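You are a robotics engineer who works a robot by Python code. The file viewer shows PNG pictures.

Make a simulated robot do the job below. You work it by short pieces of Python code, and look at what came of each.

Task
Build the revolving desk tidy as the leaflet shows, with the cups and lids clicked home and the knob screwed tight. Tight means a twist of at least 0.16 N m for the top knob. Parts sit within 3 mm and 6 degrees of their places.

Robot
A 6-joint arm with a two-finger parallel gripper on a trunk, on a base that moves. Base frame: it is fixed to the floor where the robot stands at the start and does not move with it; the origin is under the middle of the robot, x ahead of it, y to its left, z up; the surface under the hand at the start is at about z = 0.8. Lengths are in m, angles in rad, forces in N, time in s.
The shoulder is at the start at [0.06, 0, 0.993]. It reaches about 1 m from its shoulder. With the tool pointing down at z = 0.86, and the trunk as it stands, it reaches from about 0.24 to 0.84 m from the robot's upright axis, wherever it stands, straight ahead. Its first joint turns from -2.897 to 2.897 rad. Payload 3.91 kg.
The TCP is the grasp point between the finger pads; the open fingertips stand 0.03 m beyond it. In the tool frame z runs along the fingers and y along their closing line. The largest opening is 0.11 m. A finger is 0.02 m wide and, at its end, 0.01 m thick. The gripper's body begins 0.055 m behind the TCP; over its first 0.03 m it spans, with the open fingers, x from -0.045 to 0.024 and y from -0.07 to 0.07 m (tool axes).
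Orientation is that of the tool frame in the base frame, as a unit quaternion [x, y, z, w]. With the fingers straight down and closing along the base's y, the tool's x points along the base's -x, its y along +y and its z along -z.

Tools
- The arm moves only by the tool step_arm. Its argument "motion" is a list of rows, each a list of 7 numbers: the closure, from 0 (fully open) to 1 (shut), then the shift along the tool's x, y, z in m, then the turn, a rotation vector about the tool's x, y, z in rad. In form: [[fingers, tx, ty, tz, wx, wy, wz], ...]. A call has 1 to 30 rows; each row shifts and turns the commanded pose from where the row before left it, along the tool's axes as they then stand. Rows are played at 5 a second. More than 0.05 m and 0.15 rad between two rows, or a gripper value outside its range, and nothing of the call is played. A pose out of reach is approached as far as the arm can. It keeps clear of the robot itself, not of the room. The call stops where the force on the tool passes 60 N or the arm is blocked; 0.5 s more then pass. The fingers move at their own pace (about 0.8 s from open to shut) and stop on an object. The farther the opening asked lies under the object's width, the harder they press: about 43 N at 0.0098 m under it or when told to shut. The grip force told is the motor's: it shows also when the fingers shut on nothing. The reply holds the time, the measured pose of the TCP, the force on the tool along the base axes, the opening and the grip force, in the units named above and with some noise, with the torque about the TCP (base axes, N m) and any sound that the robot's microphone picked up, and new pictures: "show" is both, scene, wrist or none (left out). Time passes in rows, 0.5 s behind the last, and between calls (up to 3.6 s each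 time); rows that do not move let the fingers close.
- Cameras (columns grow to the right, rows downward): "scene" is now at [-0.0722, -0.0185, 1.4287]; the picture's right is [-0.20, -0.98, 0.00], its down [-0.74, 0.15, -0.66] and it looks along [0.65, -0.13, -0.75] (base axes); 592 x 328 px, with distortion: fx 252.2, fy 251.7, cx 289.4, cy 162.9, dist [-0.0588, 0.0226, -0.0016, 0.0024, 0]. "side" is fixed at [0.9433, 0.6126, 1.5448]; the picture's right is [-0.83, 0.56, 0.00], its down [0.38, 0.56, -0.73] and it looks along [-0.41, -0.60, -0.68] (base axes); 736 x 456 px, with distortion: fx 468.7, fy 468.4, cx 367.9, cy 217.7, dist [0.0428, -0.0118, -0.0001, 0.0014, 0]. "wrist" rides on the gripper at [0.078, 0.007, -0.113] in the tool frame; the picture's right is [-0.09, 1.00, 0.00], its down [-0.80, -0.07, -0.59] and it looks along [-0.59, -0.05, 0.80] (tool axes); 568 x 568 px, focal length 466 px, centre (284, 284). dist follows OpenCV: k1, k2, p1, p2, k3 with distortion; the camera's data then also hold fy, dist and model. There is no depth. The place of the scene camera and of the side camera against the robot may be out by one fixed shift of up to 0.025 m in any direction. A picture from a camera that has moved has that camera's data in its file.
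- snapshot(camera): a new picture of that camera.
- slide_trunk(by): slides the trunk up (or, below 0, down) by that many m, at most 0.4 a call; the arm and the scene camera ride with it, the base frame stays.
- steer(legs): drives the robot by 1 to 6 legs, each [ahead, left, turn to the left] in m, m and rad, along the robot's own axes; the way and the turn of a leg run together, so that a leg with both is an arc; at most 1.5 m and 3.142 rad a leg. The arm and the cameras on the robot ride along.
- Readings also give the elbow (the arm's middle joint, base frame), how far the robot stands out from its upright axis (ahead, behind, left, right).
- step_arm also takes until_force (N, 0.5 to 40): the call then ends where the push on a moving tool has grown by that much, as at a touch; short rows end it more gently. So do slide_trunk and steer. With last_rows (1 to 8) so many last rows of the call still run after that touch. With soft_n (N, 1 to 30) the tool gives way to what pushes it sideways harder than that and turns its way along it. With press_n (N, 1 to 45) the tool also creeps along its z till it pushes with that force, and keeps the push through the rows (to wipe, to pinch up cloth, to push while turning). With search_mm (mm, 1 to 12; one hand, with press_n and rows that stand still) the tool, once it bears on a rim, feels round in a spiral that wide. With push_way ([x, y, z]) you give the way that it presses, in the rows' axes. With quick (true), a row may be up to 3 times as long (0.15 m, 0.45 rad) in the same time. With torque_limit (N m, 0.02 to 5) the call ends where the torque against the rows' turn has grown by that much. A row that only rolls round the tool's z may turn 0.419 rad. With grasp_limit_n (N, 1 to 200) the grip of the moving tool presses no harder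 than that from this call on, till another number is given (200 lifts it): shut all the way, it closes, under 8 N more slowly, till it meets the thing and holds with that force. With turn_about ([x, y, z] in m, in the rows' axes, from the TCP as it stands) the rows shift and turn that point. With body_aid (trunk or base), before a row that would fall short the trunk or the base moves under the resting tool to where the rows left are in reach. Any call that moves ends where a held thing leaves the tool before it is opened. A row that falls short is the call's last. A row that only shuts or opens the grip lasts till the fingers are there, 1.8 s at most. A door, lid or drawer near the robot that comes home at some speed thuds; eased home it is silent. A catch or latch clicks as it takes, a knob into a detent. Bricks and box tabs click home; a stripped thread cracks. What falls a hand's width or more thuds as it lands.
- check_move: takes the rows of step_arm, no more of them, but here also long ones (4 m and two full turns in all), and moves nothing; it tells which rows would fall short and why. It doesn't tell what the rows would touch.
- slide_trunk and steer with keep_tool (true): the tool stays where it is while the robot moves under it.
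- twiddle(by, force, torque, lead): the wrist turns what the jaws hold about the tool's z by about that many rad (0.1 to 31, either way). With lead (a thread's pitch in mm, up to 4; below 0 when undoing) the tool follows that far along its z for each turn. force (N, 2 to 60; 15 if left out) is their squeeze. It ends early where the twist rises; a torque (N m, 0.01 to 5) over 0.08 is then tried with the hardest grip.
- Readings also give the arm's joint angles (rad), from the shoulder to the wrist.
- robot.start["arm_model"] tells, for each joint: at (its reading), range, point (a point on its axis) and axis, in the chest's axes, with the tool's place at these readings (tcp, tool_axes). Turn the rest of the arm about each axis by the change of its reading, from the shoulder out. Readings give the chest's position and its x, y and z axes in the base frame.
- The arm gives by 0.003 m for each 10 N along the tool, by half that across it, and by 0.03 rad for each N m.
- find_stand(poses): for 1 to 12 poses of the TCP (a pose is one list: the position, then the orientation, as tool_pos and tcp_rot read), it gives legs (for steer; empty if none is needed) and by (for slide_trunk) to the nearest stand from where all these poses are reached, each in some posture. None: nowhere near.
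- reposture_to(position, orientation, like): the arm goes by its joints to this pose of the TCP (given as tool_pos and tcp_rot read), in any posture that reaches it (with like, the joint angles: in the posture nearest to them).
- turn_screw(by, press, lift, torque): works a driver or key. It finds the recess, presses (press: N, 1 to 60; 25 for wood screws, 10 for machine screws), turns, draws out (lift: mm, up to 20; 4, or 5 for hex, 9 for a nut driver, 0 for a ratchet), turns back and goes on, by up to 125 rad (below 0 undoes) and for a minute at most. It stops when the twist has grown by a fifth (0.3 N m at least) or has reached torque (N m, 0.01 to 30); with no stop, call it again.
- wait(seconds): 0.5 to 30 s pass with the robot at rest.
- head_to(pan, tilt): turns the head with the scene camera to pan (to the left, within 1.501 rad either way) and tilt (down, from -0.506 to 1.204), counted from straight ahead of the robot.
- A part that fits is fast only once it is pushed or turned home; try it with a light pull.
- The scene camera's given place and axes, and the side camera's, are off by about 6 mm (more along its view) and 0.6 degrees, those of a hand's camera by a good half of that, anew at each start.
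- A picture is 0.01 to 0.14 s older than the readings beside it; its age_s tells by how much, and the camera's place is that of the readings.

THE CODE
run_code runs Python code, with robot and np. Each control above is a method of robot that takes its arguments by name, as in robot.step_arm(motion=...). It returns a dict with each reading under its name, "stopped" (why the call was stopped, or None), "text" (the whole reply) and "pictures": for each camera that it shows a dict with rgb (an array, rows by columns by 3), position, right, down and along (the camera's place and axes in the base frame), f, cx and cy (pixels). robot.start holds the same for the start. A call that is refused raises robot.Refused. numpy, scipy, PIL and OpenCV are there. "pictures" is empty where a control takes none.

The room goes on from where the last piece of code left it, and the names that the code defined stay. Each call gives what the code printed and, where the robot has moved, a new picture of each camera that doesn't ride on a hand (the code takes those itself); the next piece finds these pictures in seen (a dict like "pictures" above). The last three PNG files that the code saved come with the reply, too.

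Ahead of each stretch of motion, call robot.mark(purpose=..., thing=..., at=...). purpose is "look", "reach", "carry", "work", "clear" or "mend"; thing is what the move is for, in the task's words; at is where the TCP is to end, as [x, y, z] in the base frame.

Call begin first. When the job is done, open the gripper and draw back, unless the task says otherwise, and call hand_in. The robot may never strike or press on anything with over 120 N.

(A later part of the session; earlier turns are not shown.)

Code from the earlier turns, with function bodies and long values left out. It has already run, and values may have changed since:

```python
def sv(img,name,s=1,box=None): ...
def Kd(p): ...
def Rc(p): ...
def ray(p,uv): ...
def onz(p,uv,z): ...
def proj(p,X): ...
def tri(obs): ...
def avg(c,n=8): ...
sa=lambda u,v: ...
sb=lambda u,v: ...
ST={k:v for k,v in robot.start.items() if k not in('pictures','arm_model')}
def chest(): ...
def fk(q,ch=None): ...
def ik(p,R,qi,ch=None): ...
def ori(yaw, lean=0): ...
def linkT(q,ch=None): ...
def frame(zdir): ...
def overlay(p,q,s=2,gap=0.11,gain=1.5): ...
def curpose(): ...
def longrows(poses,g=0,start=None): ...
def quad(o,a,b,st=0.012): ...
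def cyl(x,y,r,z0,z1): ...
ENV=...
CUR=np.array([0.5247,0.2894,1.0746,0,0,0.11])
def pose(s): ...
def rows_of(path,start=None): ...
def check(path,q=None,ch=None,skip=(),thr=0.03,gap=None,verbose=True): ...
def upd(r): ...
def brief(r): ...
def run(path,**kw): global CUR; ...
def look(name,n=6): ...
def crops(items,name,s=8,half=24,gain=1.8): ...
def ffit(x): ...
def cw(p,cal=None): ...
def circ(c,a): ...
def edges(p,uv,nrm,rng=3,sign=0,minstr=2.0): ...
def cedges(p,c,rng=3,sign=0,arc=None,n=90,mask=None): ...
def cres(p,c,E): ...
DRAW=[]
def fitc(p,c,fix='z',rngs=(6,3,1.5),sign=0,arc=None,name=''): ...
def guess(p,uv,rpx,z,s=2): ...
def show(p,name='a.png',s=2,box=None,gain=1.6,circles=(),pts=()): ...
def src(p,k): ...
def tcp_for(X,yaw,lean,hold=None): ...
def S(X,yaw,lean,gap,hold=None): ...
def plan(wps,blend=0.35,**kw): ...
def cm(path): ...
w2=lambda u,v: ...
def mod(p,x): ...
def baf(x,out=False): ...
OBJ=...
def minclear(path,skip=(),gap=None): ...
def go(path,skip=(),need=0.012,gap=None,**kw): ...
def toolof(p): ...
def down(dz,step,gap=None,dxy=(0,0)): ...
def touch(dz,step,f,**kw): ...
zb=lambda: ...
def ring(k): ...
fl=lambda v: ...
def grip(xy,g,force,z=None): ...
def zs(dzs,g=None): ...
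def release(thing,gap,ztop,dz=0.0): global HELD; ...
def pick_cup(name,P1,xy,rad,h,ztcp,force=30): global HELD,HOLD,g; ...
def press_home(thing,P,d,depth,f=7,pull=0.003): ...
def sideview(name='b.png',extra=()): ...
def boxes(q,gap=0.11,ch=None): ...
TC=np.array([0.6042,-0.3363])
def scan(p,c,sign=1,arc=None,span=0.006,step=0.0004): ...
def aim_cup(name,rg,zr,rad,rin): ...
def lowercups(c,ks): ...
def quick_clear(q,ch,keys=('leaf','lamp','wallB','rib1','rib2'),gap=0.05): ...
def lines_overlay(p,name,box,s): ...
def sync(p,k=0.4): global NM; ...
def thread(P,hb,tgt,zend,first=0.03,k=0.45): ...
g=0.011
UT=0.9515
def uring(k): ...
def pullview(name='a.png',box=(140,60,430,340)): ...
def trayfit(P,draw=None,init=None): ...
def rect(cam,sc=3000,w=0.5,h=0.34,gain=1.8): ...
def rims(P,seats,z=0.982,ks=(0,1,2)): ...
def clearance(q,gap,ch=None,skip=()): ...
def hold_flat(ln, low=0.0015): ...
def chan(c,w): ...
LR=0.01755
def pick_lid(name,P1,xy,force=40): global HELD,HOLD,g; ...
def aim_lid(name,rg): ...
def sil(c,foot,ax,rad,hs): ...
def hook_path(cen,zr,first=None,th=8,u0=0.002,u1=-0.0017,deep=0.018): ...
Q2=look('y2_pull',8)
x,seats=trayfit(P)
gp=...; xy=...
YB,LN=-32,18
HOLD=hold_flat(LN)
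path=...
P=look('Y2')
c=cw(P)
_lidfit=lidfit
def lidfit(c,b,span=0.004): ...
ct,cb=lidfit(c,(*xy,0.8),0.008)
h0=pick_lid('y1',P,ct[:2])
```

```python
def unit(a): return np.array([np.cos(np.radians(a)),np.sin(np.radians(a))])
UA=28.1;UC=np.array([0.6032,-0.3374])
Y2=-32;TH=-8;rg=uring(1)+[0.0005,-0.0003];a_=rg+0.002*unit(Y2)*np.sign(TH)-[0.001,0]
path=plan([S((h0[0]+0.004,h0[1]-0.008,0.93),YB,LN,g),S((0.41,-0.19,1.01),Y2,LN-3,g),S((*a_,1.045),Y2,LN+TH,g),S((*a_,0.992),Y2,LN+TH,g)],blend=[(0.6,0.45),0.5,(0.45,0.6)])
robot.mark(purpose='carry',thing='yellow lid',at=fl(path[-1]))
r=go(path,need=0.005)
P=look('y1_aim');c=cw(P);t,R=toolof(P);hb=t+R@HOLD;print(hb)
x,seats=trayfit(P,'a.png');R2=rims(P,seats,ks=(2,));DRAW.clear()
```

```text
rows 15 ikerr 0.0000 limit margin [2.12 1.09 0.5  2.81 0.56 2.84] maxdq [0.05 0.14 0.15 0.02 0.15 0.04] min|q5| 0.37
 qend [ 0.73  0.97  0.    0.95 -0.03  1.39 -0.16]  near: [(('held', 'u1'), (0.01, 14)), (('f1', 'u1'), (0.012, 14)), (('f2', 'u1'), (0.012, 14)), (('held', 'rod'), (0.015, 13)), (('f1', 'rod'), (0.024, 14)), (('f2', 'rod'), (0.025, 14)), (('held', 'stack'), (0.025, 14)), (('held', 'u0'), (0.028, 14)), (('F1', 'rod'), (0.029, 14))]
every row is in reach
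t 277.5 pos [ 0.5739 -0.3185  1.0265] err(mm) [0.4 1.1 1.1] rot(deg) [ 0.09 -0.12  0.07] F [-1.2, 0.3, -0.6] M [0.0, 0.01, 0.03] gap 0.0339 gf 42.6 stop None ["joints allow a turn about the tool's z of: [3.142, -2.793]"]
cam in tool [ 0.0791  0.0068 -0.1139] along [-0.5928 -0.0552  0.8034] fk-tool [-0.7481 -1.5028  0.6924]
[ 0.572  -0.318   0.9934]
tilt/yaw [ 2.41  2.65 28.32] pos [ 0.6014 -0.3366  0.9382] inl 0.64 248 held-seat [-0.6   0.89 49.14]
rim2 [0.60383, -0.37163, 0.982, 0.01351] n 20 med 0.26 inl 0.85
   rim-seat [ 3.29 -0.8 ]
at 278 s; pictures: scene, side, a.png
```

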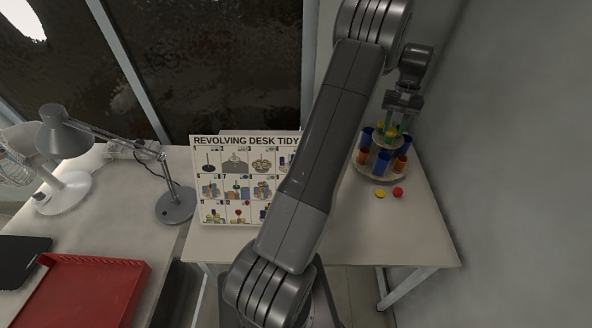

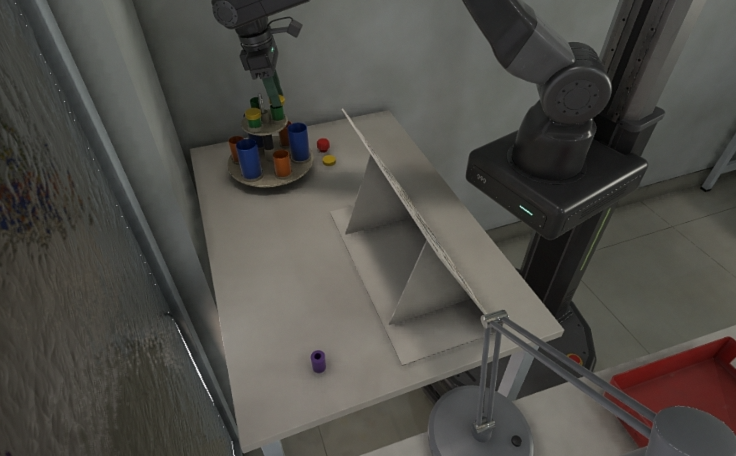

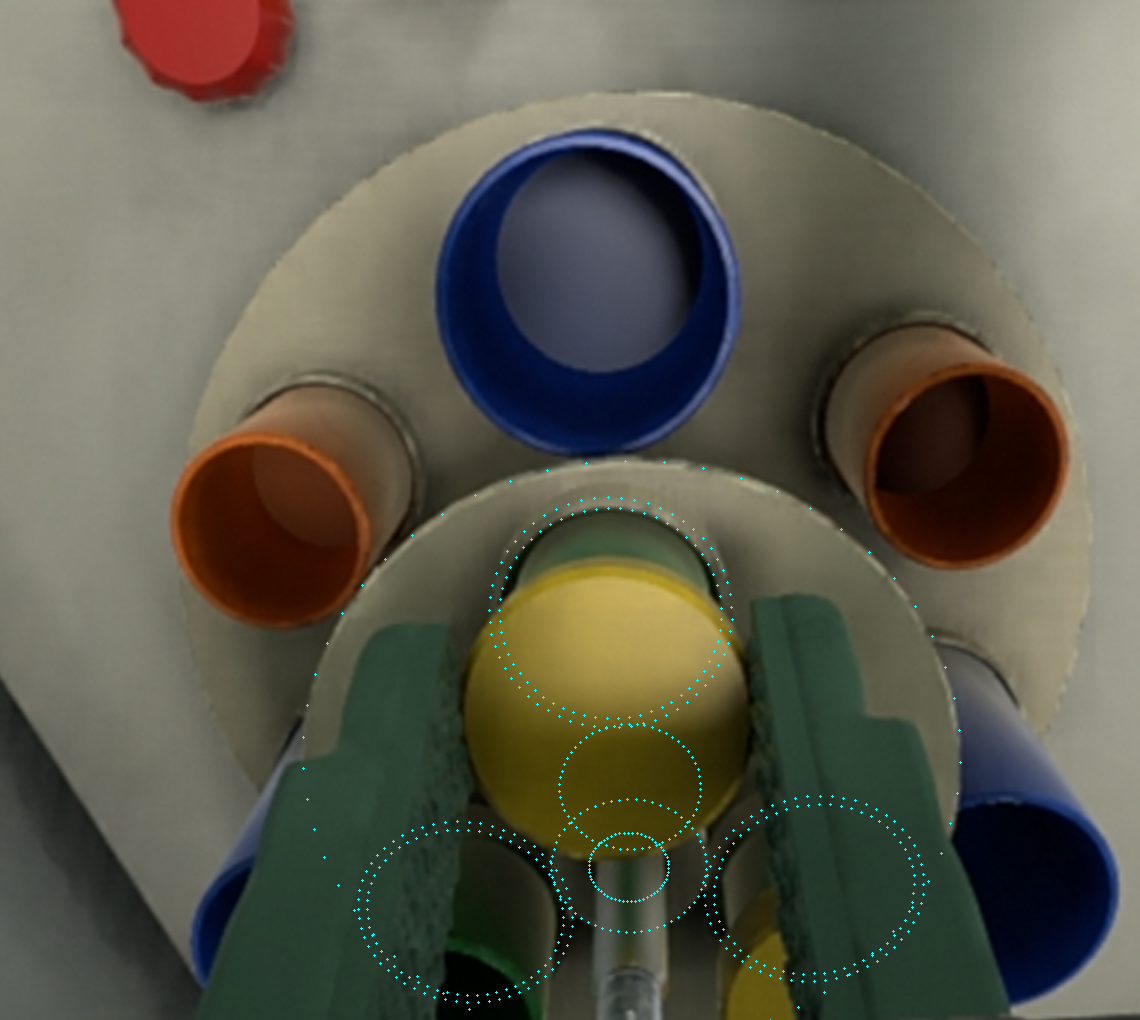

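```python
def seatfit(P,k):
    c=cw(P)
    ce,_=fitc(c,[*UC,0.942,0.055],rngs=(5,3,1.5),fix='zr',arc=[(0,180)],name='tray edge')
    cr,_=fitc(c,[*(uring(k)+ce[:2]-UC),UT,0.0167],rngs=(3,2,1),fix='zr',sign=1,arc=[(5,175)],name='ring')
    print('angle',np.degrees(np.arctan2(*(cr[:2]-ce[:2])[::-1])),np.linalg.norm(cr[:2]-ce[:2]))
    return ce,cr
ce,cr=seatfit(P,1)
top=np.r_[cr[:2]+[0.0006,-0.00035],0.982]
pts,l=sil(c,top-[0,0,0.04],np.array([0,0,1.]),0.015,np.linspace(0.004,0.04,7))
show(c,'a.png',s=6,box=(170,130,390,300),gain=2,pts=pts.reshape(-1,3),circles=[[*top,0.015]])
print('lid-top',(hb-top)*1e3,(hb-top)[:2]@unit(Y2)*1e3,(hb-top)[:2]@unit(Y2+90)*1e3)
```

```text
tray edge [0.60175, -0.33702, 0.942, 0.055] n 44 med 0.24 inl 0.82
ring [0.57353, -0.31976, 0.9515, 0.0167] n 40 med 0.06 inl 1.00
angle 148.544945365469 0.03307009511119411
lid-top [-2.1392  2.0868 11.4114] -2.919953016280919 0.6361018562352703
at 278 s; pictures: a.png
```

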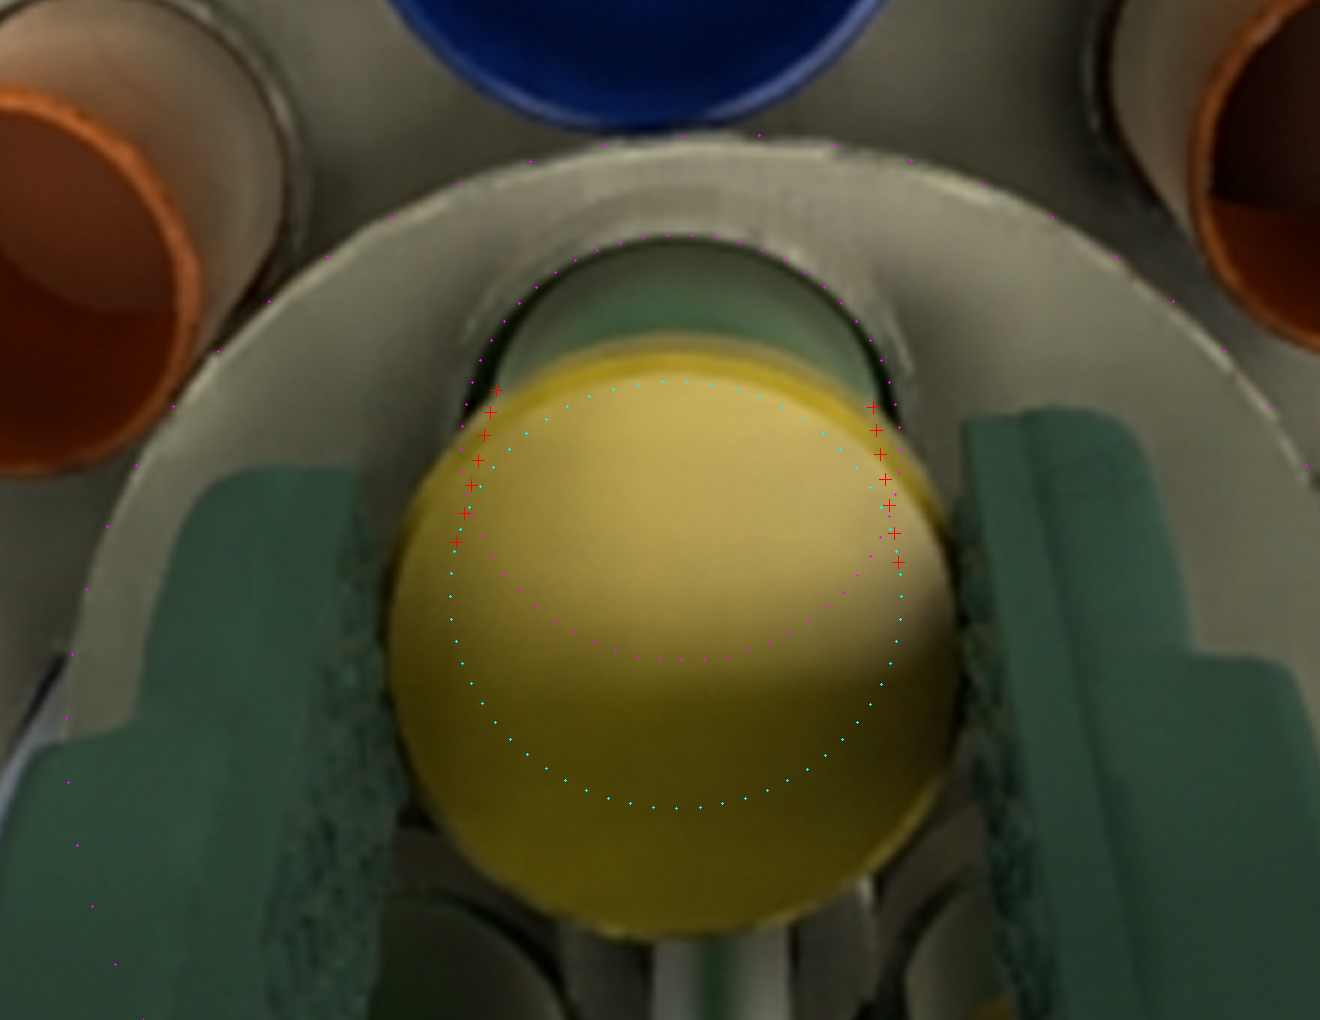

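```python
def lid_on(name,P,top,TH):
    sync(P);t,R=toolof(P);CUR[2]=t[2];w=(t+R@HOLD)[2]-top[2]
    first=[(0.0022,w_,TH) for w_ in np.linspace(w,0.002,max(2,int(np.ceil((w-0.002)/0.0035))+1))[1:-1]]
    path=hook_path(top[:2],top[2],first=first,th=TH,u0=0.0022,u1=-0.0018,deep=0.021)
    robot.mark(purpose='work',thing='yellow lid',at=fl(S((*top[:2],0.974),CUR[3],LN,g)))
    r=run(path,until_force=8)
    Q=look(name+'_in',4);t,R=toolof(Q);print('bottom',t+R@HOLD,'of',len(path),'rows');CUR[2]=t[2]
    show(cw(Q),'a.png',s=4,box=(140,60,430,350),gain=2)
    return r,Q
r,Q=lid_on('y1',P,top,TH)
```

```text
landing err [0.1 0.6]
t 279.9 pos [ 0.5791 -0.3219  1.0138] err(mm) [-0.4  1.6 18.9] rot(deg) [-2.02 -3.2  -0.05] F [-0.4, 0.1, 0.3] M [-0.02, 0.02, -0.03] gap 0.0339 gf 43.0 stop stopped in row 10: the force on the tool changed by as much as was asked; the commanded pose now lies on the row's line, as far along as the tool got ["joints allow a turn about the tool's z of: [3.142, -2.793]", "stopped in row 10: the force on the tool changed by as much as was asked; the commanded pose now lies on the row's line, as far along as the tool got"]
cam in tool [ 0.0774  0.0065 -0.115 ] along [-0.5931 -0.0532  0.8034] fk-tool [-0.2929 -2.1376 -0.0142]
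bottom [ 0.5756 -0.3206  0.981 ] of 15 rows
at 280 s; pictures: scene, side, a.png
```

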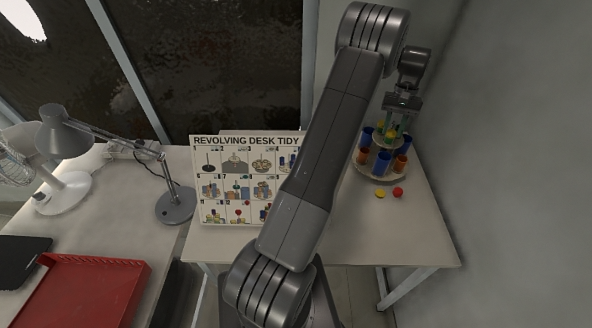

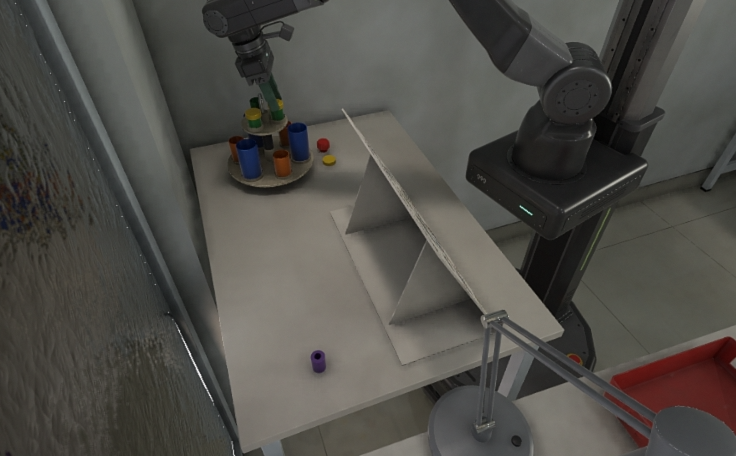

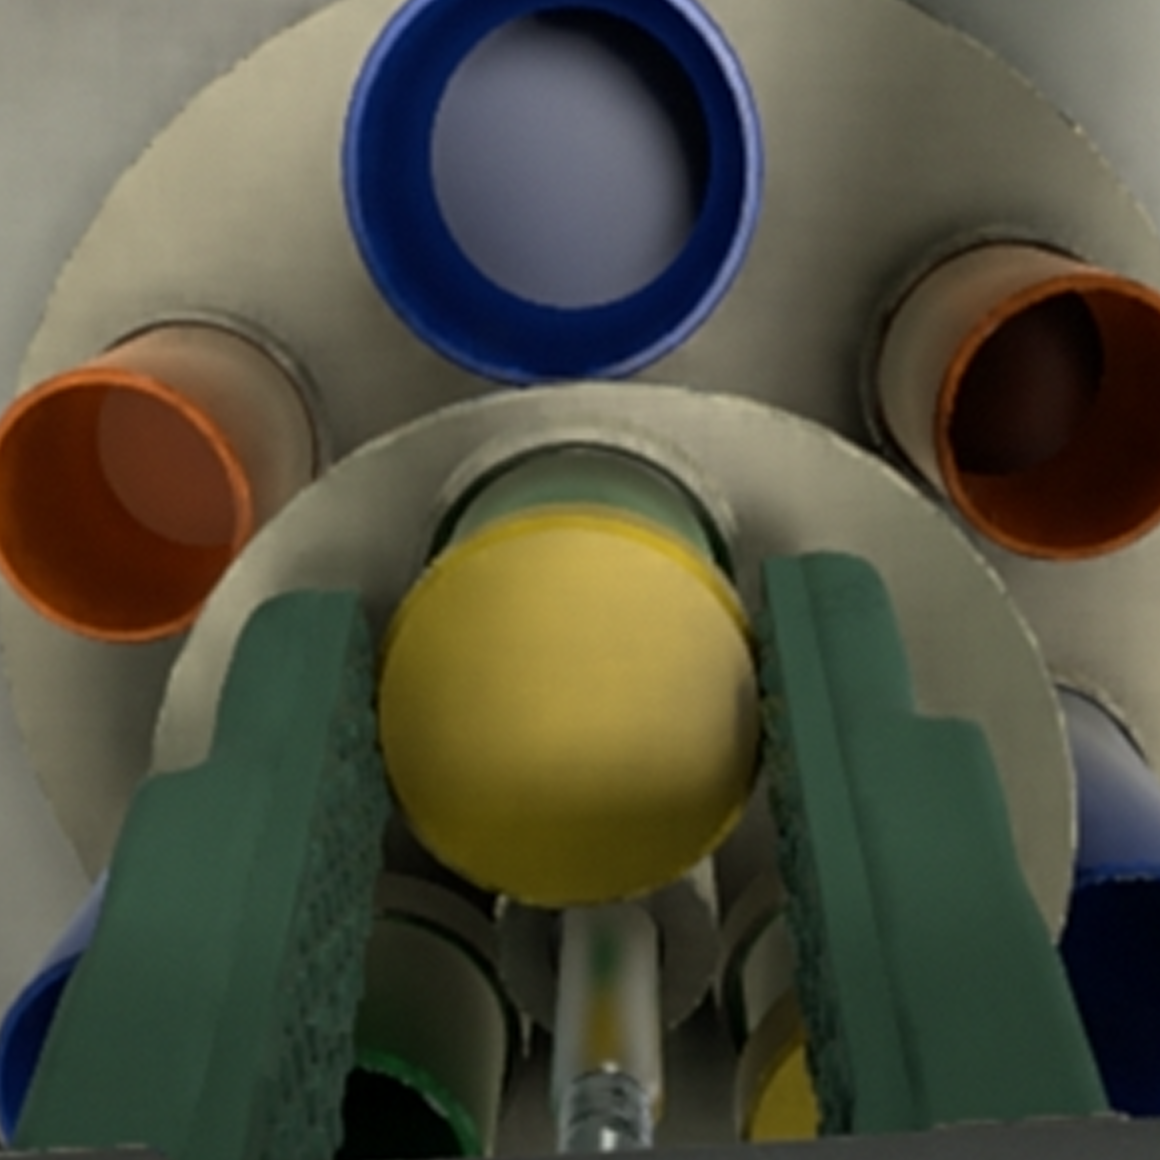

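```python
Q=look('y1_in',8);c=cw(Q);t,R=toolof(Q);hb=t+R@HOLD
ce,cr=seatfit(Q,1);DRAW.clear()
x,seats=trayfit(Q,'b.png')
print('lid-ring',(hb[:2]-cr[:2])@unit(Y2)*1e3,(hb[:2]-cr[:2])@unit(Y2+90)*1e3, 'lean',np.degrees(np.arccos(-R[2,2])),c['position'])
pts,l=sil(c,np.r_[cr[:2],0.942],np.array([0,0,1.]),0.015,np.linspace(0.0,0.04,5))
show(c,'a.png',s=10,box=(225,150,345,240),gain=2,pts=pts.reshape(-1,3),circles=[[*cr[:2],0.942,0.015],[*cr[:2],0.982,0.015]])
print(ST['text'])
```

```text
cam in tool [ 0.0774  0.0065 -0.115 ] along [-0.5931 -0.0532  0.8034] fk-tool [-0.2929 -2.1376 -0.0142]
tray edge [0.60264, -0.33658, 0.942, 0.055] n 42 med 0.26 inl 0.86
ring [0.57393, -0.31945, 0.9515, 0.0167] n 40 med 0.06 inl 1.00
angle 149.17363690350763 0.03343773453958122
tilt/yaw [ 0.85  0.42 28.89] pos [ 0.6028 -0.3367  0.9389] inl 0.64 227 held-seat [ 2.01 -1.5  37.57]
lid-ring 2.056862194815453 -0.08828695174436531 lean 14.223361825911436 [ 0.5389 -0.2882  1.1496]
clock: 279.9
tool_pos: [0.5791, -0.3219, 1.0138]
tcp_rot: [0.274, 0.954, 0.034, -0.119]
ft_force: [-0.4, 0.1, 0.3]
moment: [-0.02, 0.02, -0.03]
finger_gap: 0.0339
gripper_force: 43.0
joint angles: [0.724, 1.033, 0.0, 0.871, -0.042, 1.48, -0.155]
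elbow: [0.4202, -0.0843, 1.3771]
joints allow a turn about the tool's z of: [3.142, -2.793]
trunk travel left (down, up): [-0.528, 0.012]
robot x, y, heading: [0.0962, 0.1423, -0.002]
stands out: [0.616, 0.28, 0.28, 0.548]
chest position: [0.1048, 0.1422, 1.1131]
chest axes: [[1.0, -0.0002, -0.0013], [0.0002, 1.0, 0.0017], [0.0013, -0.0017, 1.0]]
head pan, tilt: [-0.204, 0.85]
stopped in row 10: the force on the tool changed by as much as was asked; the commanded pose now lies on the row's line, as far along as the tool got
at 280 s; pictures: b.png, a.png
```

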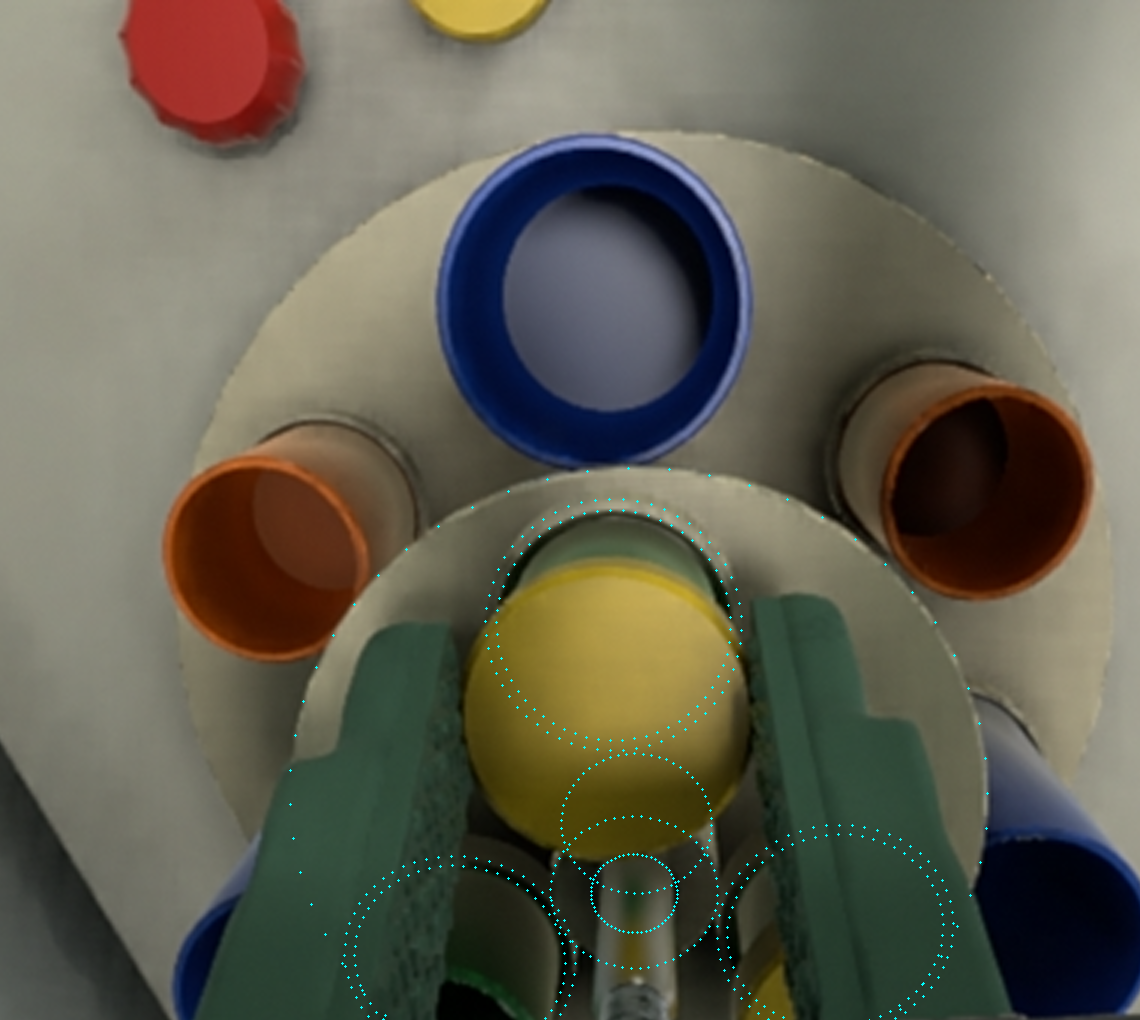

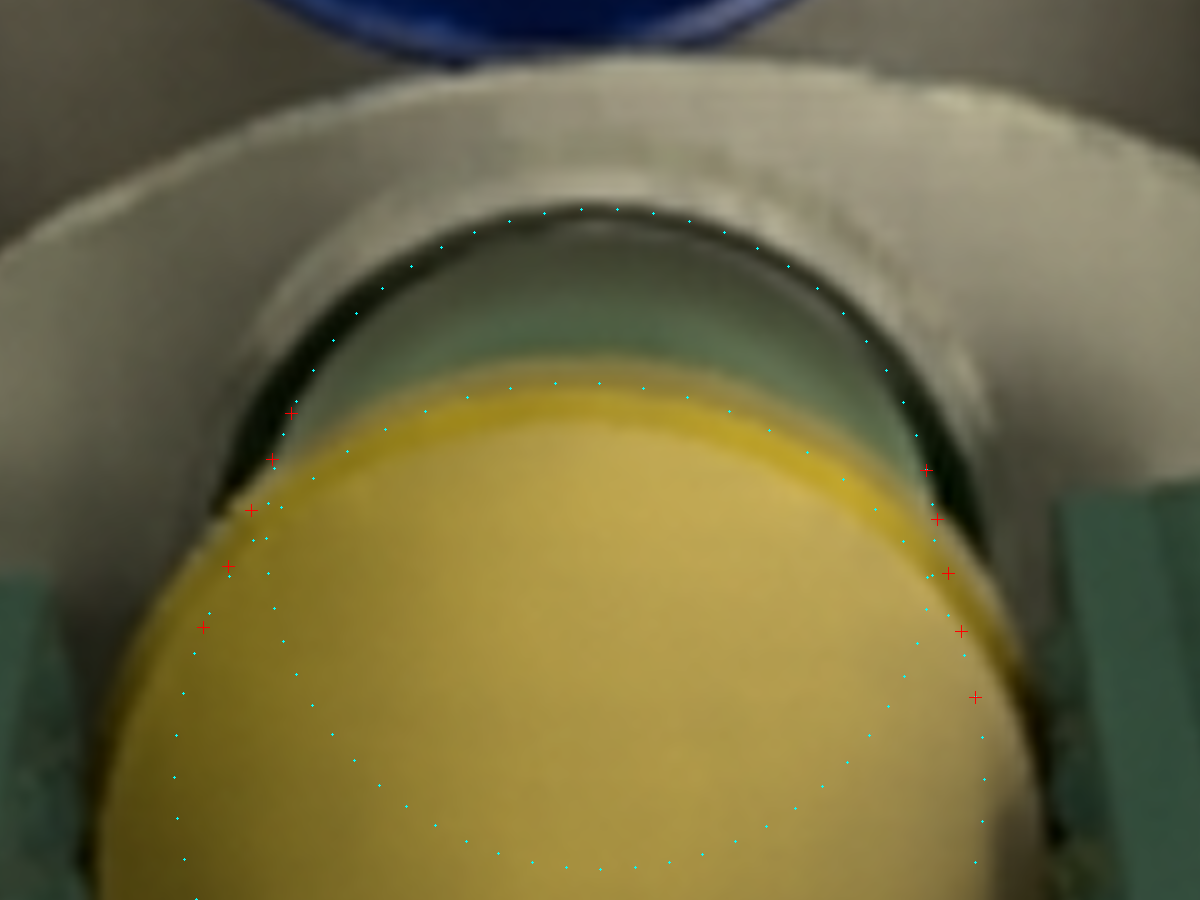

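```python
def resync(Q):
    global CUR
    t,R=toolof(Q);old=CUR.copy()
    yw=np.degrees(np.arctan2(-R[0,1],R[1,1]));ln=np.degrees(np.arctan2(-R[:2,2]@unit(yw),-R[2,2]))
    CUR=np.r_[t,yw,ln,CUR[5]];print('CUR',CUR.round(4))
resync(Q)
u=unit(Y2);b0=hb.copy()
K=[(-0.0002,0.0012,3.5),(-0.0005,0.0024,2.8),(-0.001,0.0036,1.6),(-0.0016,0.005,0)]+[(-0.0016,w,0) for w in np.arange(0.0075,0.021,0.0025)]
path=np.array([S((*(b0[:2]+u*a),b0[2]-w),CUR[3],LN-t_,g) for a,w,t_ in K])
robot.mark(purpose='work',thing='yellow lid',at=fl(S((*top[:2],0.974),CUR[3],LN,g)))
r=run(path,until_force=8)
Q=look('y1_in2',4);t,R=toolof(Q);print('bottom',t+R@HOLD);resync(Q)
show(cw(Q),'a.png',s=4,box=(140,60,430,350),gain=2)
```

```text
CUR [  0.5792  -0.3228   1.0142 -32.0896  14.2233   0.0231]
t 282.0 pos [ 0.58   -0.3238  1.0071] err(mm) [ 0.3 -0.6 13.3] rot(deg) [-0.    0.08 -0.  ] F [-0.1, -0.1, 3.1] M [-0.02, -0.03, -0.01] gap 0.0339 gf 43.3 stop stopped in row 8: the force on the tool changed by as much as was asked; the commanded pose now lies on the row's line, as far along as the tool got ["joints allow a turn about the tool's z of: [3.142, -2.793]", 'heard: snap', "stopped in row 8: the force on the tool changed by as much as was asked; the commanded pose now lies on the row's line, as far along as the tool got"]
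cam in tool [ 0.0789  0.0076 -0.1148] along [-0.5921 -0.0536  0.8042] fk-tool [-0.7924 -0.8159  0.8935]
bottom [ 0.5743 -0.3205  0.9749]
CUR [  0.5797  -0.3239   1.0078 -32.0901  18.1065   0.0231]
at 282 s; pictures: scene, side, a.png
```

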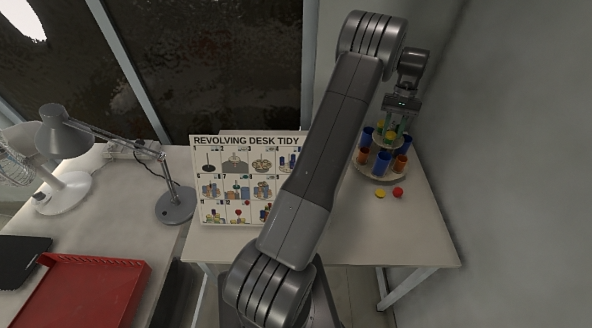

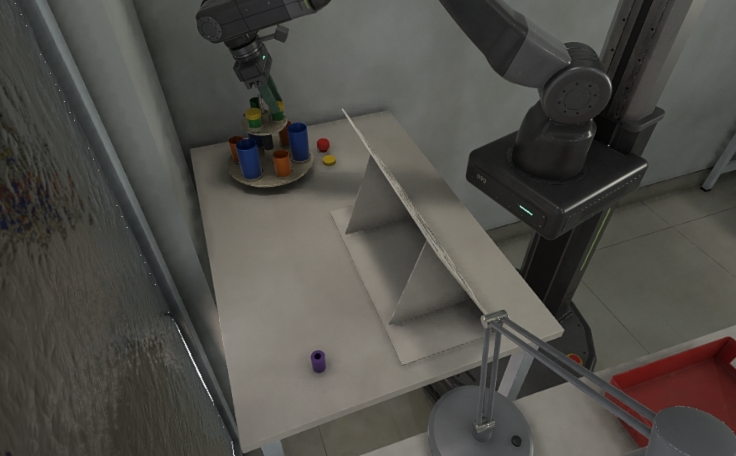

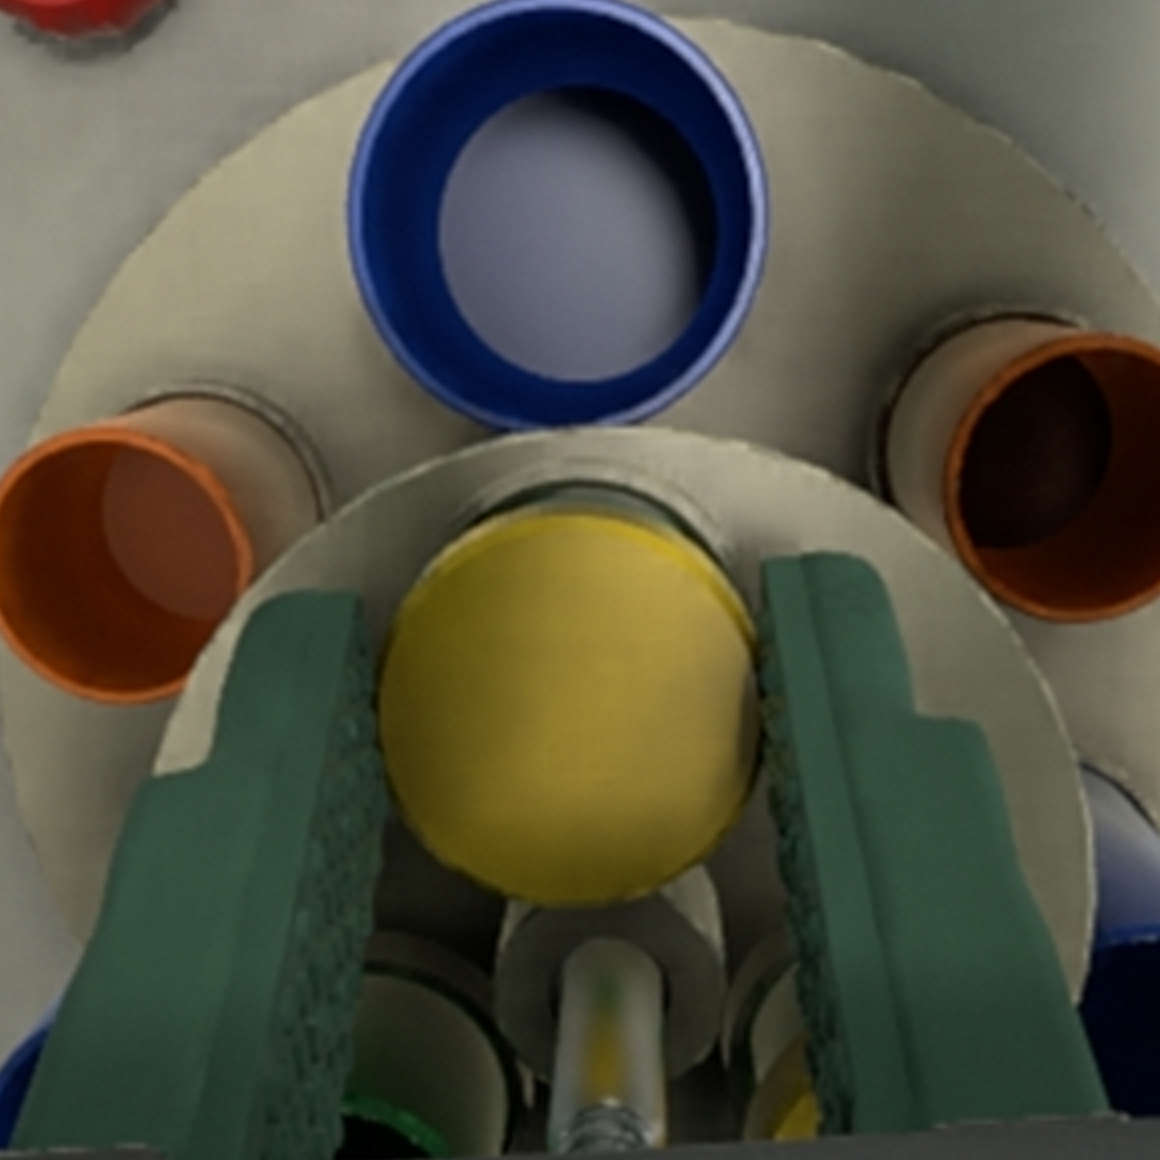

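```python
zh=CUR[2]
r=run(zs([0.0035,0.007,0.007]))
Q2=look('y1_pull',8);print(toolof(Q2)[0][2]-zh)
A=np.hstack([np.clip(q_['rgb'][150:240,220:345]*2.2,0,255) for q_ in (Q,Q2)]);sv(A,'a.png',6)
ce,cr=seatfit(Q2,1);DRAW.clear();t,R=toolof(Q2);print((t+R@HOLD)[:2]-cr[:2])
```

```text
t 282.7 pos [ 0.58   -0.323   1.0153] err(mm) [0.3 0.9 0.5] rot(deg) [-0.2  -0.08  0.01] F [-1.0, -0.3, -0.2] M [0.0, -0.03, 0.02] gap 0.0339 gf 43.6 stop None ["joints allow a turn about the tool's z of: [3.142, -2.793]"]
cam in tool [ 0.0782  0.0059 -0.1147] along [-0.5907 -0.0511  0.8053] fk-tool [-1.9501 -2.1956 -0.654 ]
0.007698058774623817
tray edge [0.60364, -0.33689, 0.942, 0.055] n 37 med 0.34 inl 0.78
ring [0.57478, -0.32006, 0.9515, 0.0167] n 30 med 0.06 inl 0.97
angle 149.7637119429807 0.033410876523558494
[-0.0009 -0.0004]
at 283 s; pictures: scene, side, a.png
```

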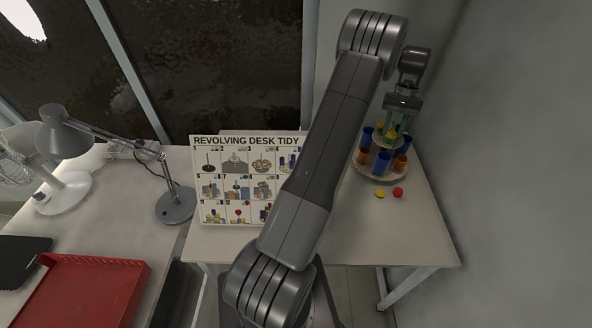

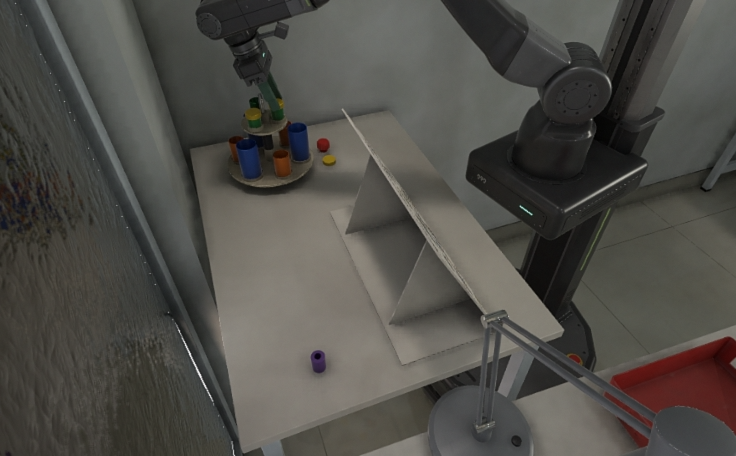

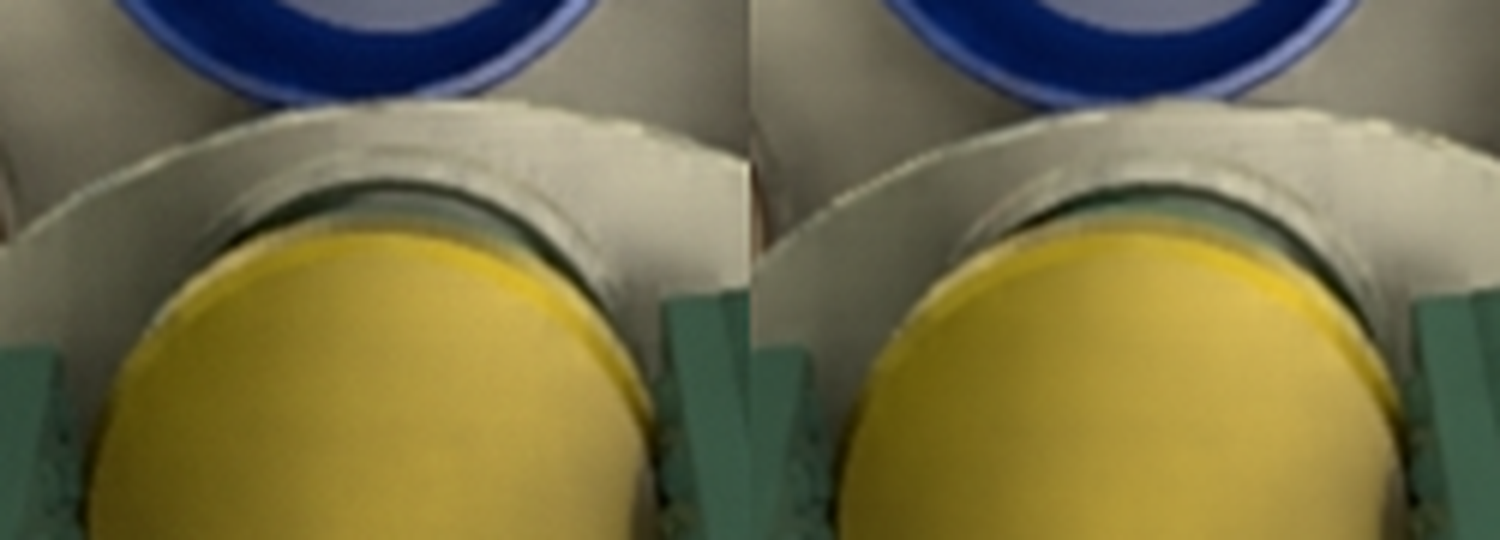

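```python
r=release('yellow lid',0.046,1.06,dz=-0.0072)
ENV['u1']=np.r_[ENV['u1'],cyl(*uring(1),LR,0.974,0.9855)]
P=look('afterY1');c=cw(P)
ct,cb=lidfit(c,(*OBJ['y3'][:2],0.8),0.008)
cr_=chan(c,(1,-1,0))
show(c,'a.png',s=2,gain=1.8,circles=[[*OBJ['knob'][:2],0.828,0.017],[*TC,0.831,0.108],[*ring(2),0.921,0.025]])
show(c,'b.png',s=6,box=(80,20,290,180),gain=1.8)
```

```text
t 284.6 pos [ 0.5816 -0.3212  1.0578] err(mm) [ 1.9  2.7 -2.2] rot(deg) [-0.11  0.11  0.27] F [-0.3, 0.4, -0.5] M [0.01, 0.01, 0.01] gap 0.0458 gf 0.1 stop None ["joints allow a turn about the tool's z of: [3.142, -2.793]"]
cam in tool [ 0.0784  0.006  -0.1131] along [-0.5944 -0.0525  0.8024] fk-tool [-0.4279 -1.5743  0.4764]
lid top [0.46674, -0.27894, 0.81, 0.01755] n 38 med 0.10 inl 1.00
lid bottom [0.46383, -0.27832, 0.8, 0.01755] n 17 med 0.12 inl 1.00
at 285 s; pictures: scene, side, a.png, b.png
```

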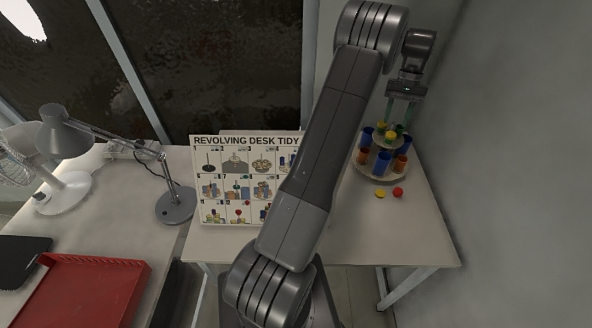

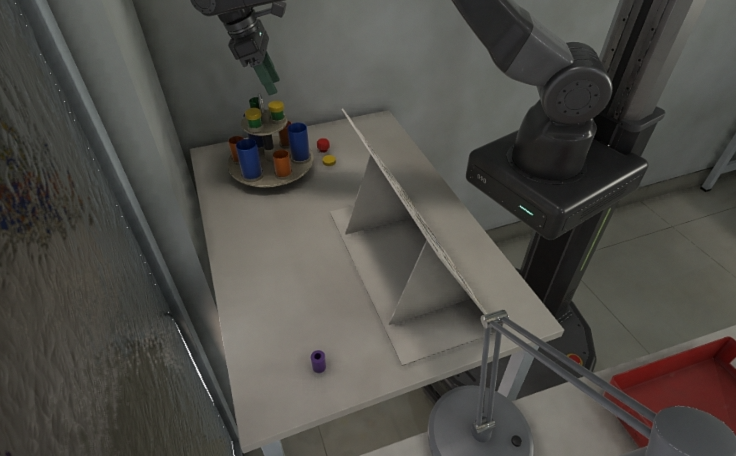

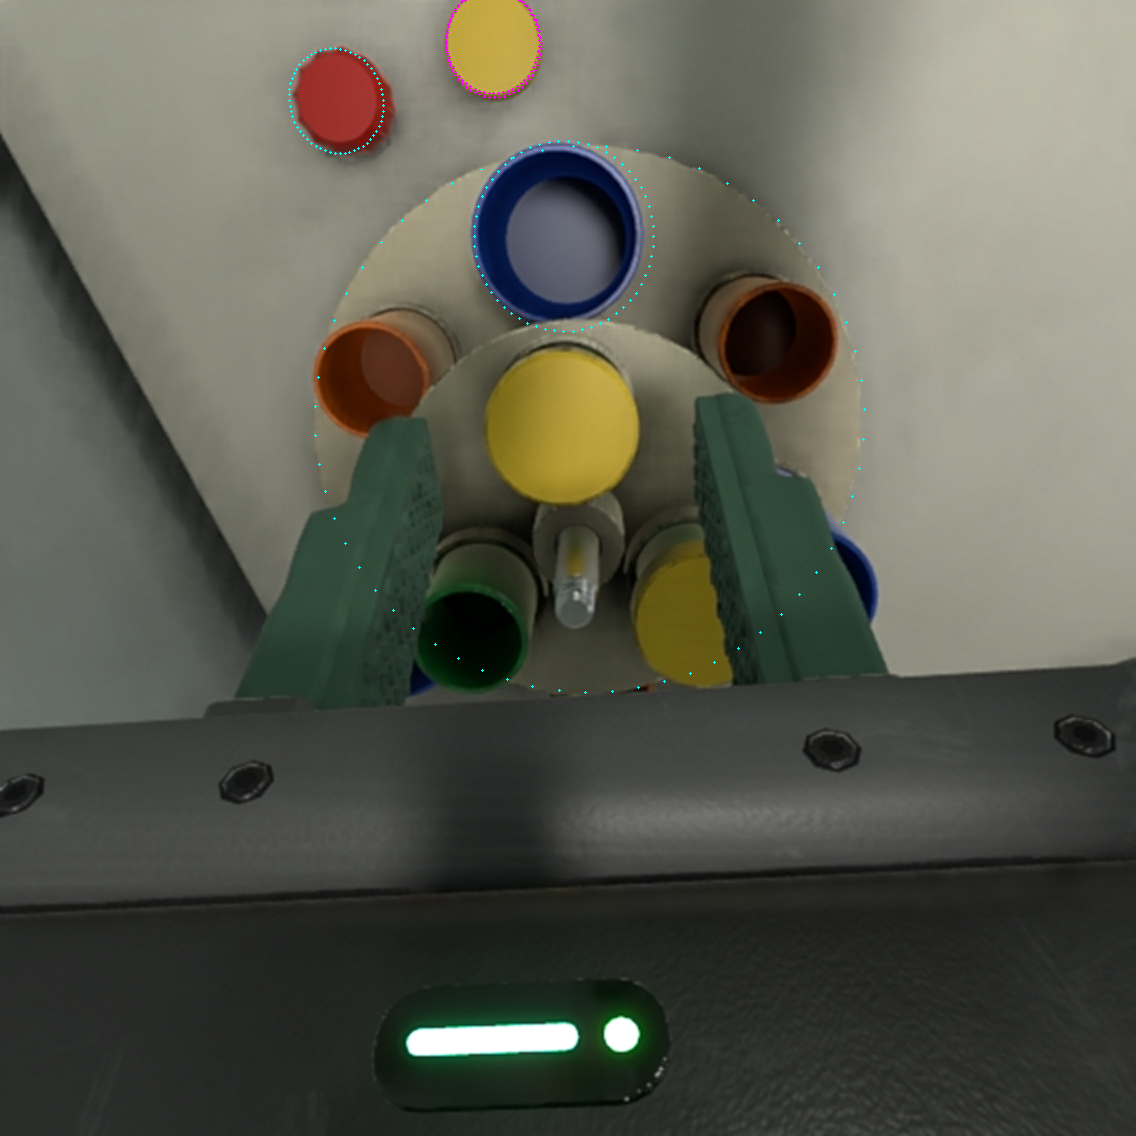

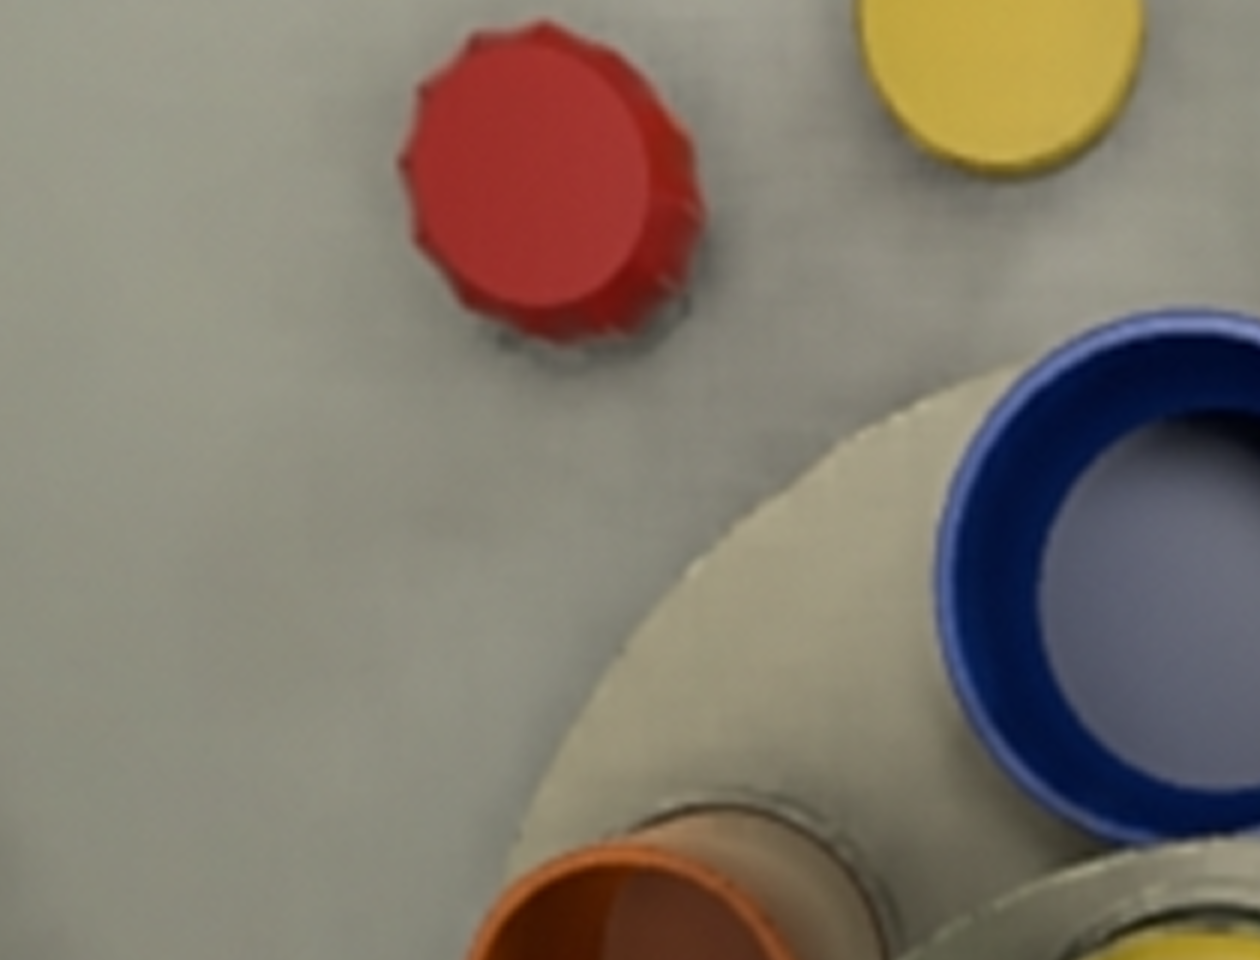

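```python
xy=np.array([0.4665,-0.2792]);YB,LN=-58,-10;HOLD=hold_flat(LN);gp=0.046
path=plan([S((0.48,-0.275,1.035),-48,3,gp),S((xy[0]-0.012,xy[1]+0.012,0.93),YB,LN,gp),S((*xy,0.814),YB,LN,gp)],blend=[(0.7,0.5),(0.5,0.5)])
check(path,skip=('y3',));print(path.round(3))
check(np.array([S((*xy,0.7997),YB,LN,gp)]),skip=('y3',))
```

```text
rows 10 ikerr 0.0000 limit margin [2.06 1.05 0.82 2.75 0.41 2.69] maxdq [0.02 0.1  0.19 0.03 0.23 0.08] min|q5| 0.34
 qend [ 0.81  1.01  0.    1.62 -0.11  0.34  0.31]  near: [(('f2', 'knob'), (0.012, 9)), (('F1', 'base'), (0.014, 9)), (('plug', 'cA'), (0.015, 9)), (('f1', 'base'), (0.015, 9)), (('body', 'cA'), (0.017, 9)), (('F2', 'knob'), (0.017, 9)), (('F1', 'cA'), (0.022, 9)), (('f1', 'cA'), (0.023, 8))]
[[  0.568  -0.318   1.061 -34.031  16.264   0.046]
 [  0.541  -0.306   1.063 -38.393  12.114   0.046]
 [  0.511  -0.291   1.059 -43.686   6.896   0.046]
 [  0.485  -0.279   1.044 -48.795   1.497   0.046]
 [  0.467  -0.271   1.011 -53.353  -3.959   0.046]
 [  0.459  -0.268   0.97  -56.295  -7.783   0.046]
 [  0.457  -0.269   0.929 -57.777  -9.71    0.046]
 [  0.461  -0.272   0.887 -58.    -10.      0.046]
 [  0.464  -0.275   0.858 -58.    -10.      0.046]
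 [  0.465  -0.277   0.847 -58.    -10.      0.046]]
rows 1 ikerr 0.0000 limit margin [2.06 1.02 1.03 2.74 1.7  2.68] maxdq 0 min|q5| 0.31
 qend [ 0.81  1.04  0.    1.62 -0.12  0.31  0.32]  near: [(('f2', 'knob'), (0.013, 0)), (('F1', 'base'), (0.014, 0)), (('F2', 'knob'), (0.015, 0)), (('plug', 'cA'), (0.016, 0)), (('body', 'cA'), (0.017, 0)), (('f1', 'base'), (0.017, 0)), (('F1', 'cA'), (0.023, 0)), (('f1', 'cA'), (0.025, 0))]
at 285 s; pictures: none, as the robot has not moved
```

```python
path=plan([S((0.48,-0.275,1.035),-48,3,gp),S((xy[0]-0.012,xy[1]+0.012,0.93),YB,LN,gp),S((xy[0]-0.001,xy[1],0.814),YB,LN,gp)],blend=[(0.7,0.5),(0.5,0.5)],v=0.034,w=0.1,acc=0.35)
robot.mark(purpose='reach',thing='yellow lid',at=fl(S((*xy,0.8),YB,LN,gp)))
r=go(path,skip=('y3',),need=0.01)
P=look('Y3');c=cw(P);ct,cb=lidfit(c,(*xy,0.8),0.006);show(c,'a.png',s=2,gain=1.8)
```

```text
rows 13 ikerr 0.0000 limit margin [2.05 1.05 0.78 2.75 0.39 2.69] maxdq [0.02 0.08 0.15 0.03 0.18 0.06] min|q5| 0.34
 qend [ 0.81  1.01  0.    1.63 -0.11  0.34  0.31]  near: [(('f2', 'knob'), (0.013, 12)), (('F1', 'base'), (0.015, 12)), (('plug', 'cA'), (0.016, 12)), (('f1', 'base'), (0.016, 12)), (('F2', 'knob'), (0.017, 12)), (('body', 'cA'), (0.018, 12)), (('F1', 'cA'), (0.023, 12)), (('f1', 'cA'), (0.024, 11))]
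every row is in reach
t 287.5 pos [ 0.4638 -0.2764  0.8441] err(mm) [-0.1  0.2 -2.5] rot(deg) [-0.11 -0.04 -0.12] F [-0.1, -0.1, 0.2] M [-0.02, 0.02, 0.03] gap 0.0458 gf 0.1 stop None ["joints allow a turn about the tool's z of: [2.618, -3.316]"]
cam in tool [ 0.0783  0.0061 -0.1145] along [-0.5942 -0.0509  0.8027] fk-tool [-0.3076 -1.4414  0.4488]
lid top [0.46567, -0.27898, 0.81, 0.01755] n 35 med 0.17 inl 0.94
lid bottom [0.46589, -0.27912, 0.8, 0.01755] n 39 med 0.11 inl 1.00
at 288 s; pictures: scene, side, a.png
```

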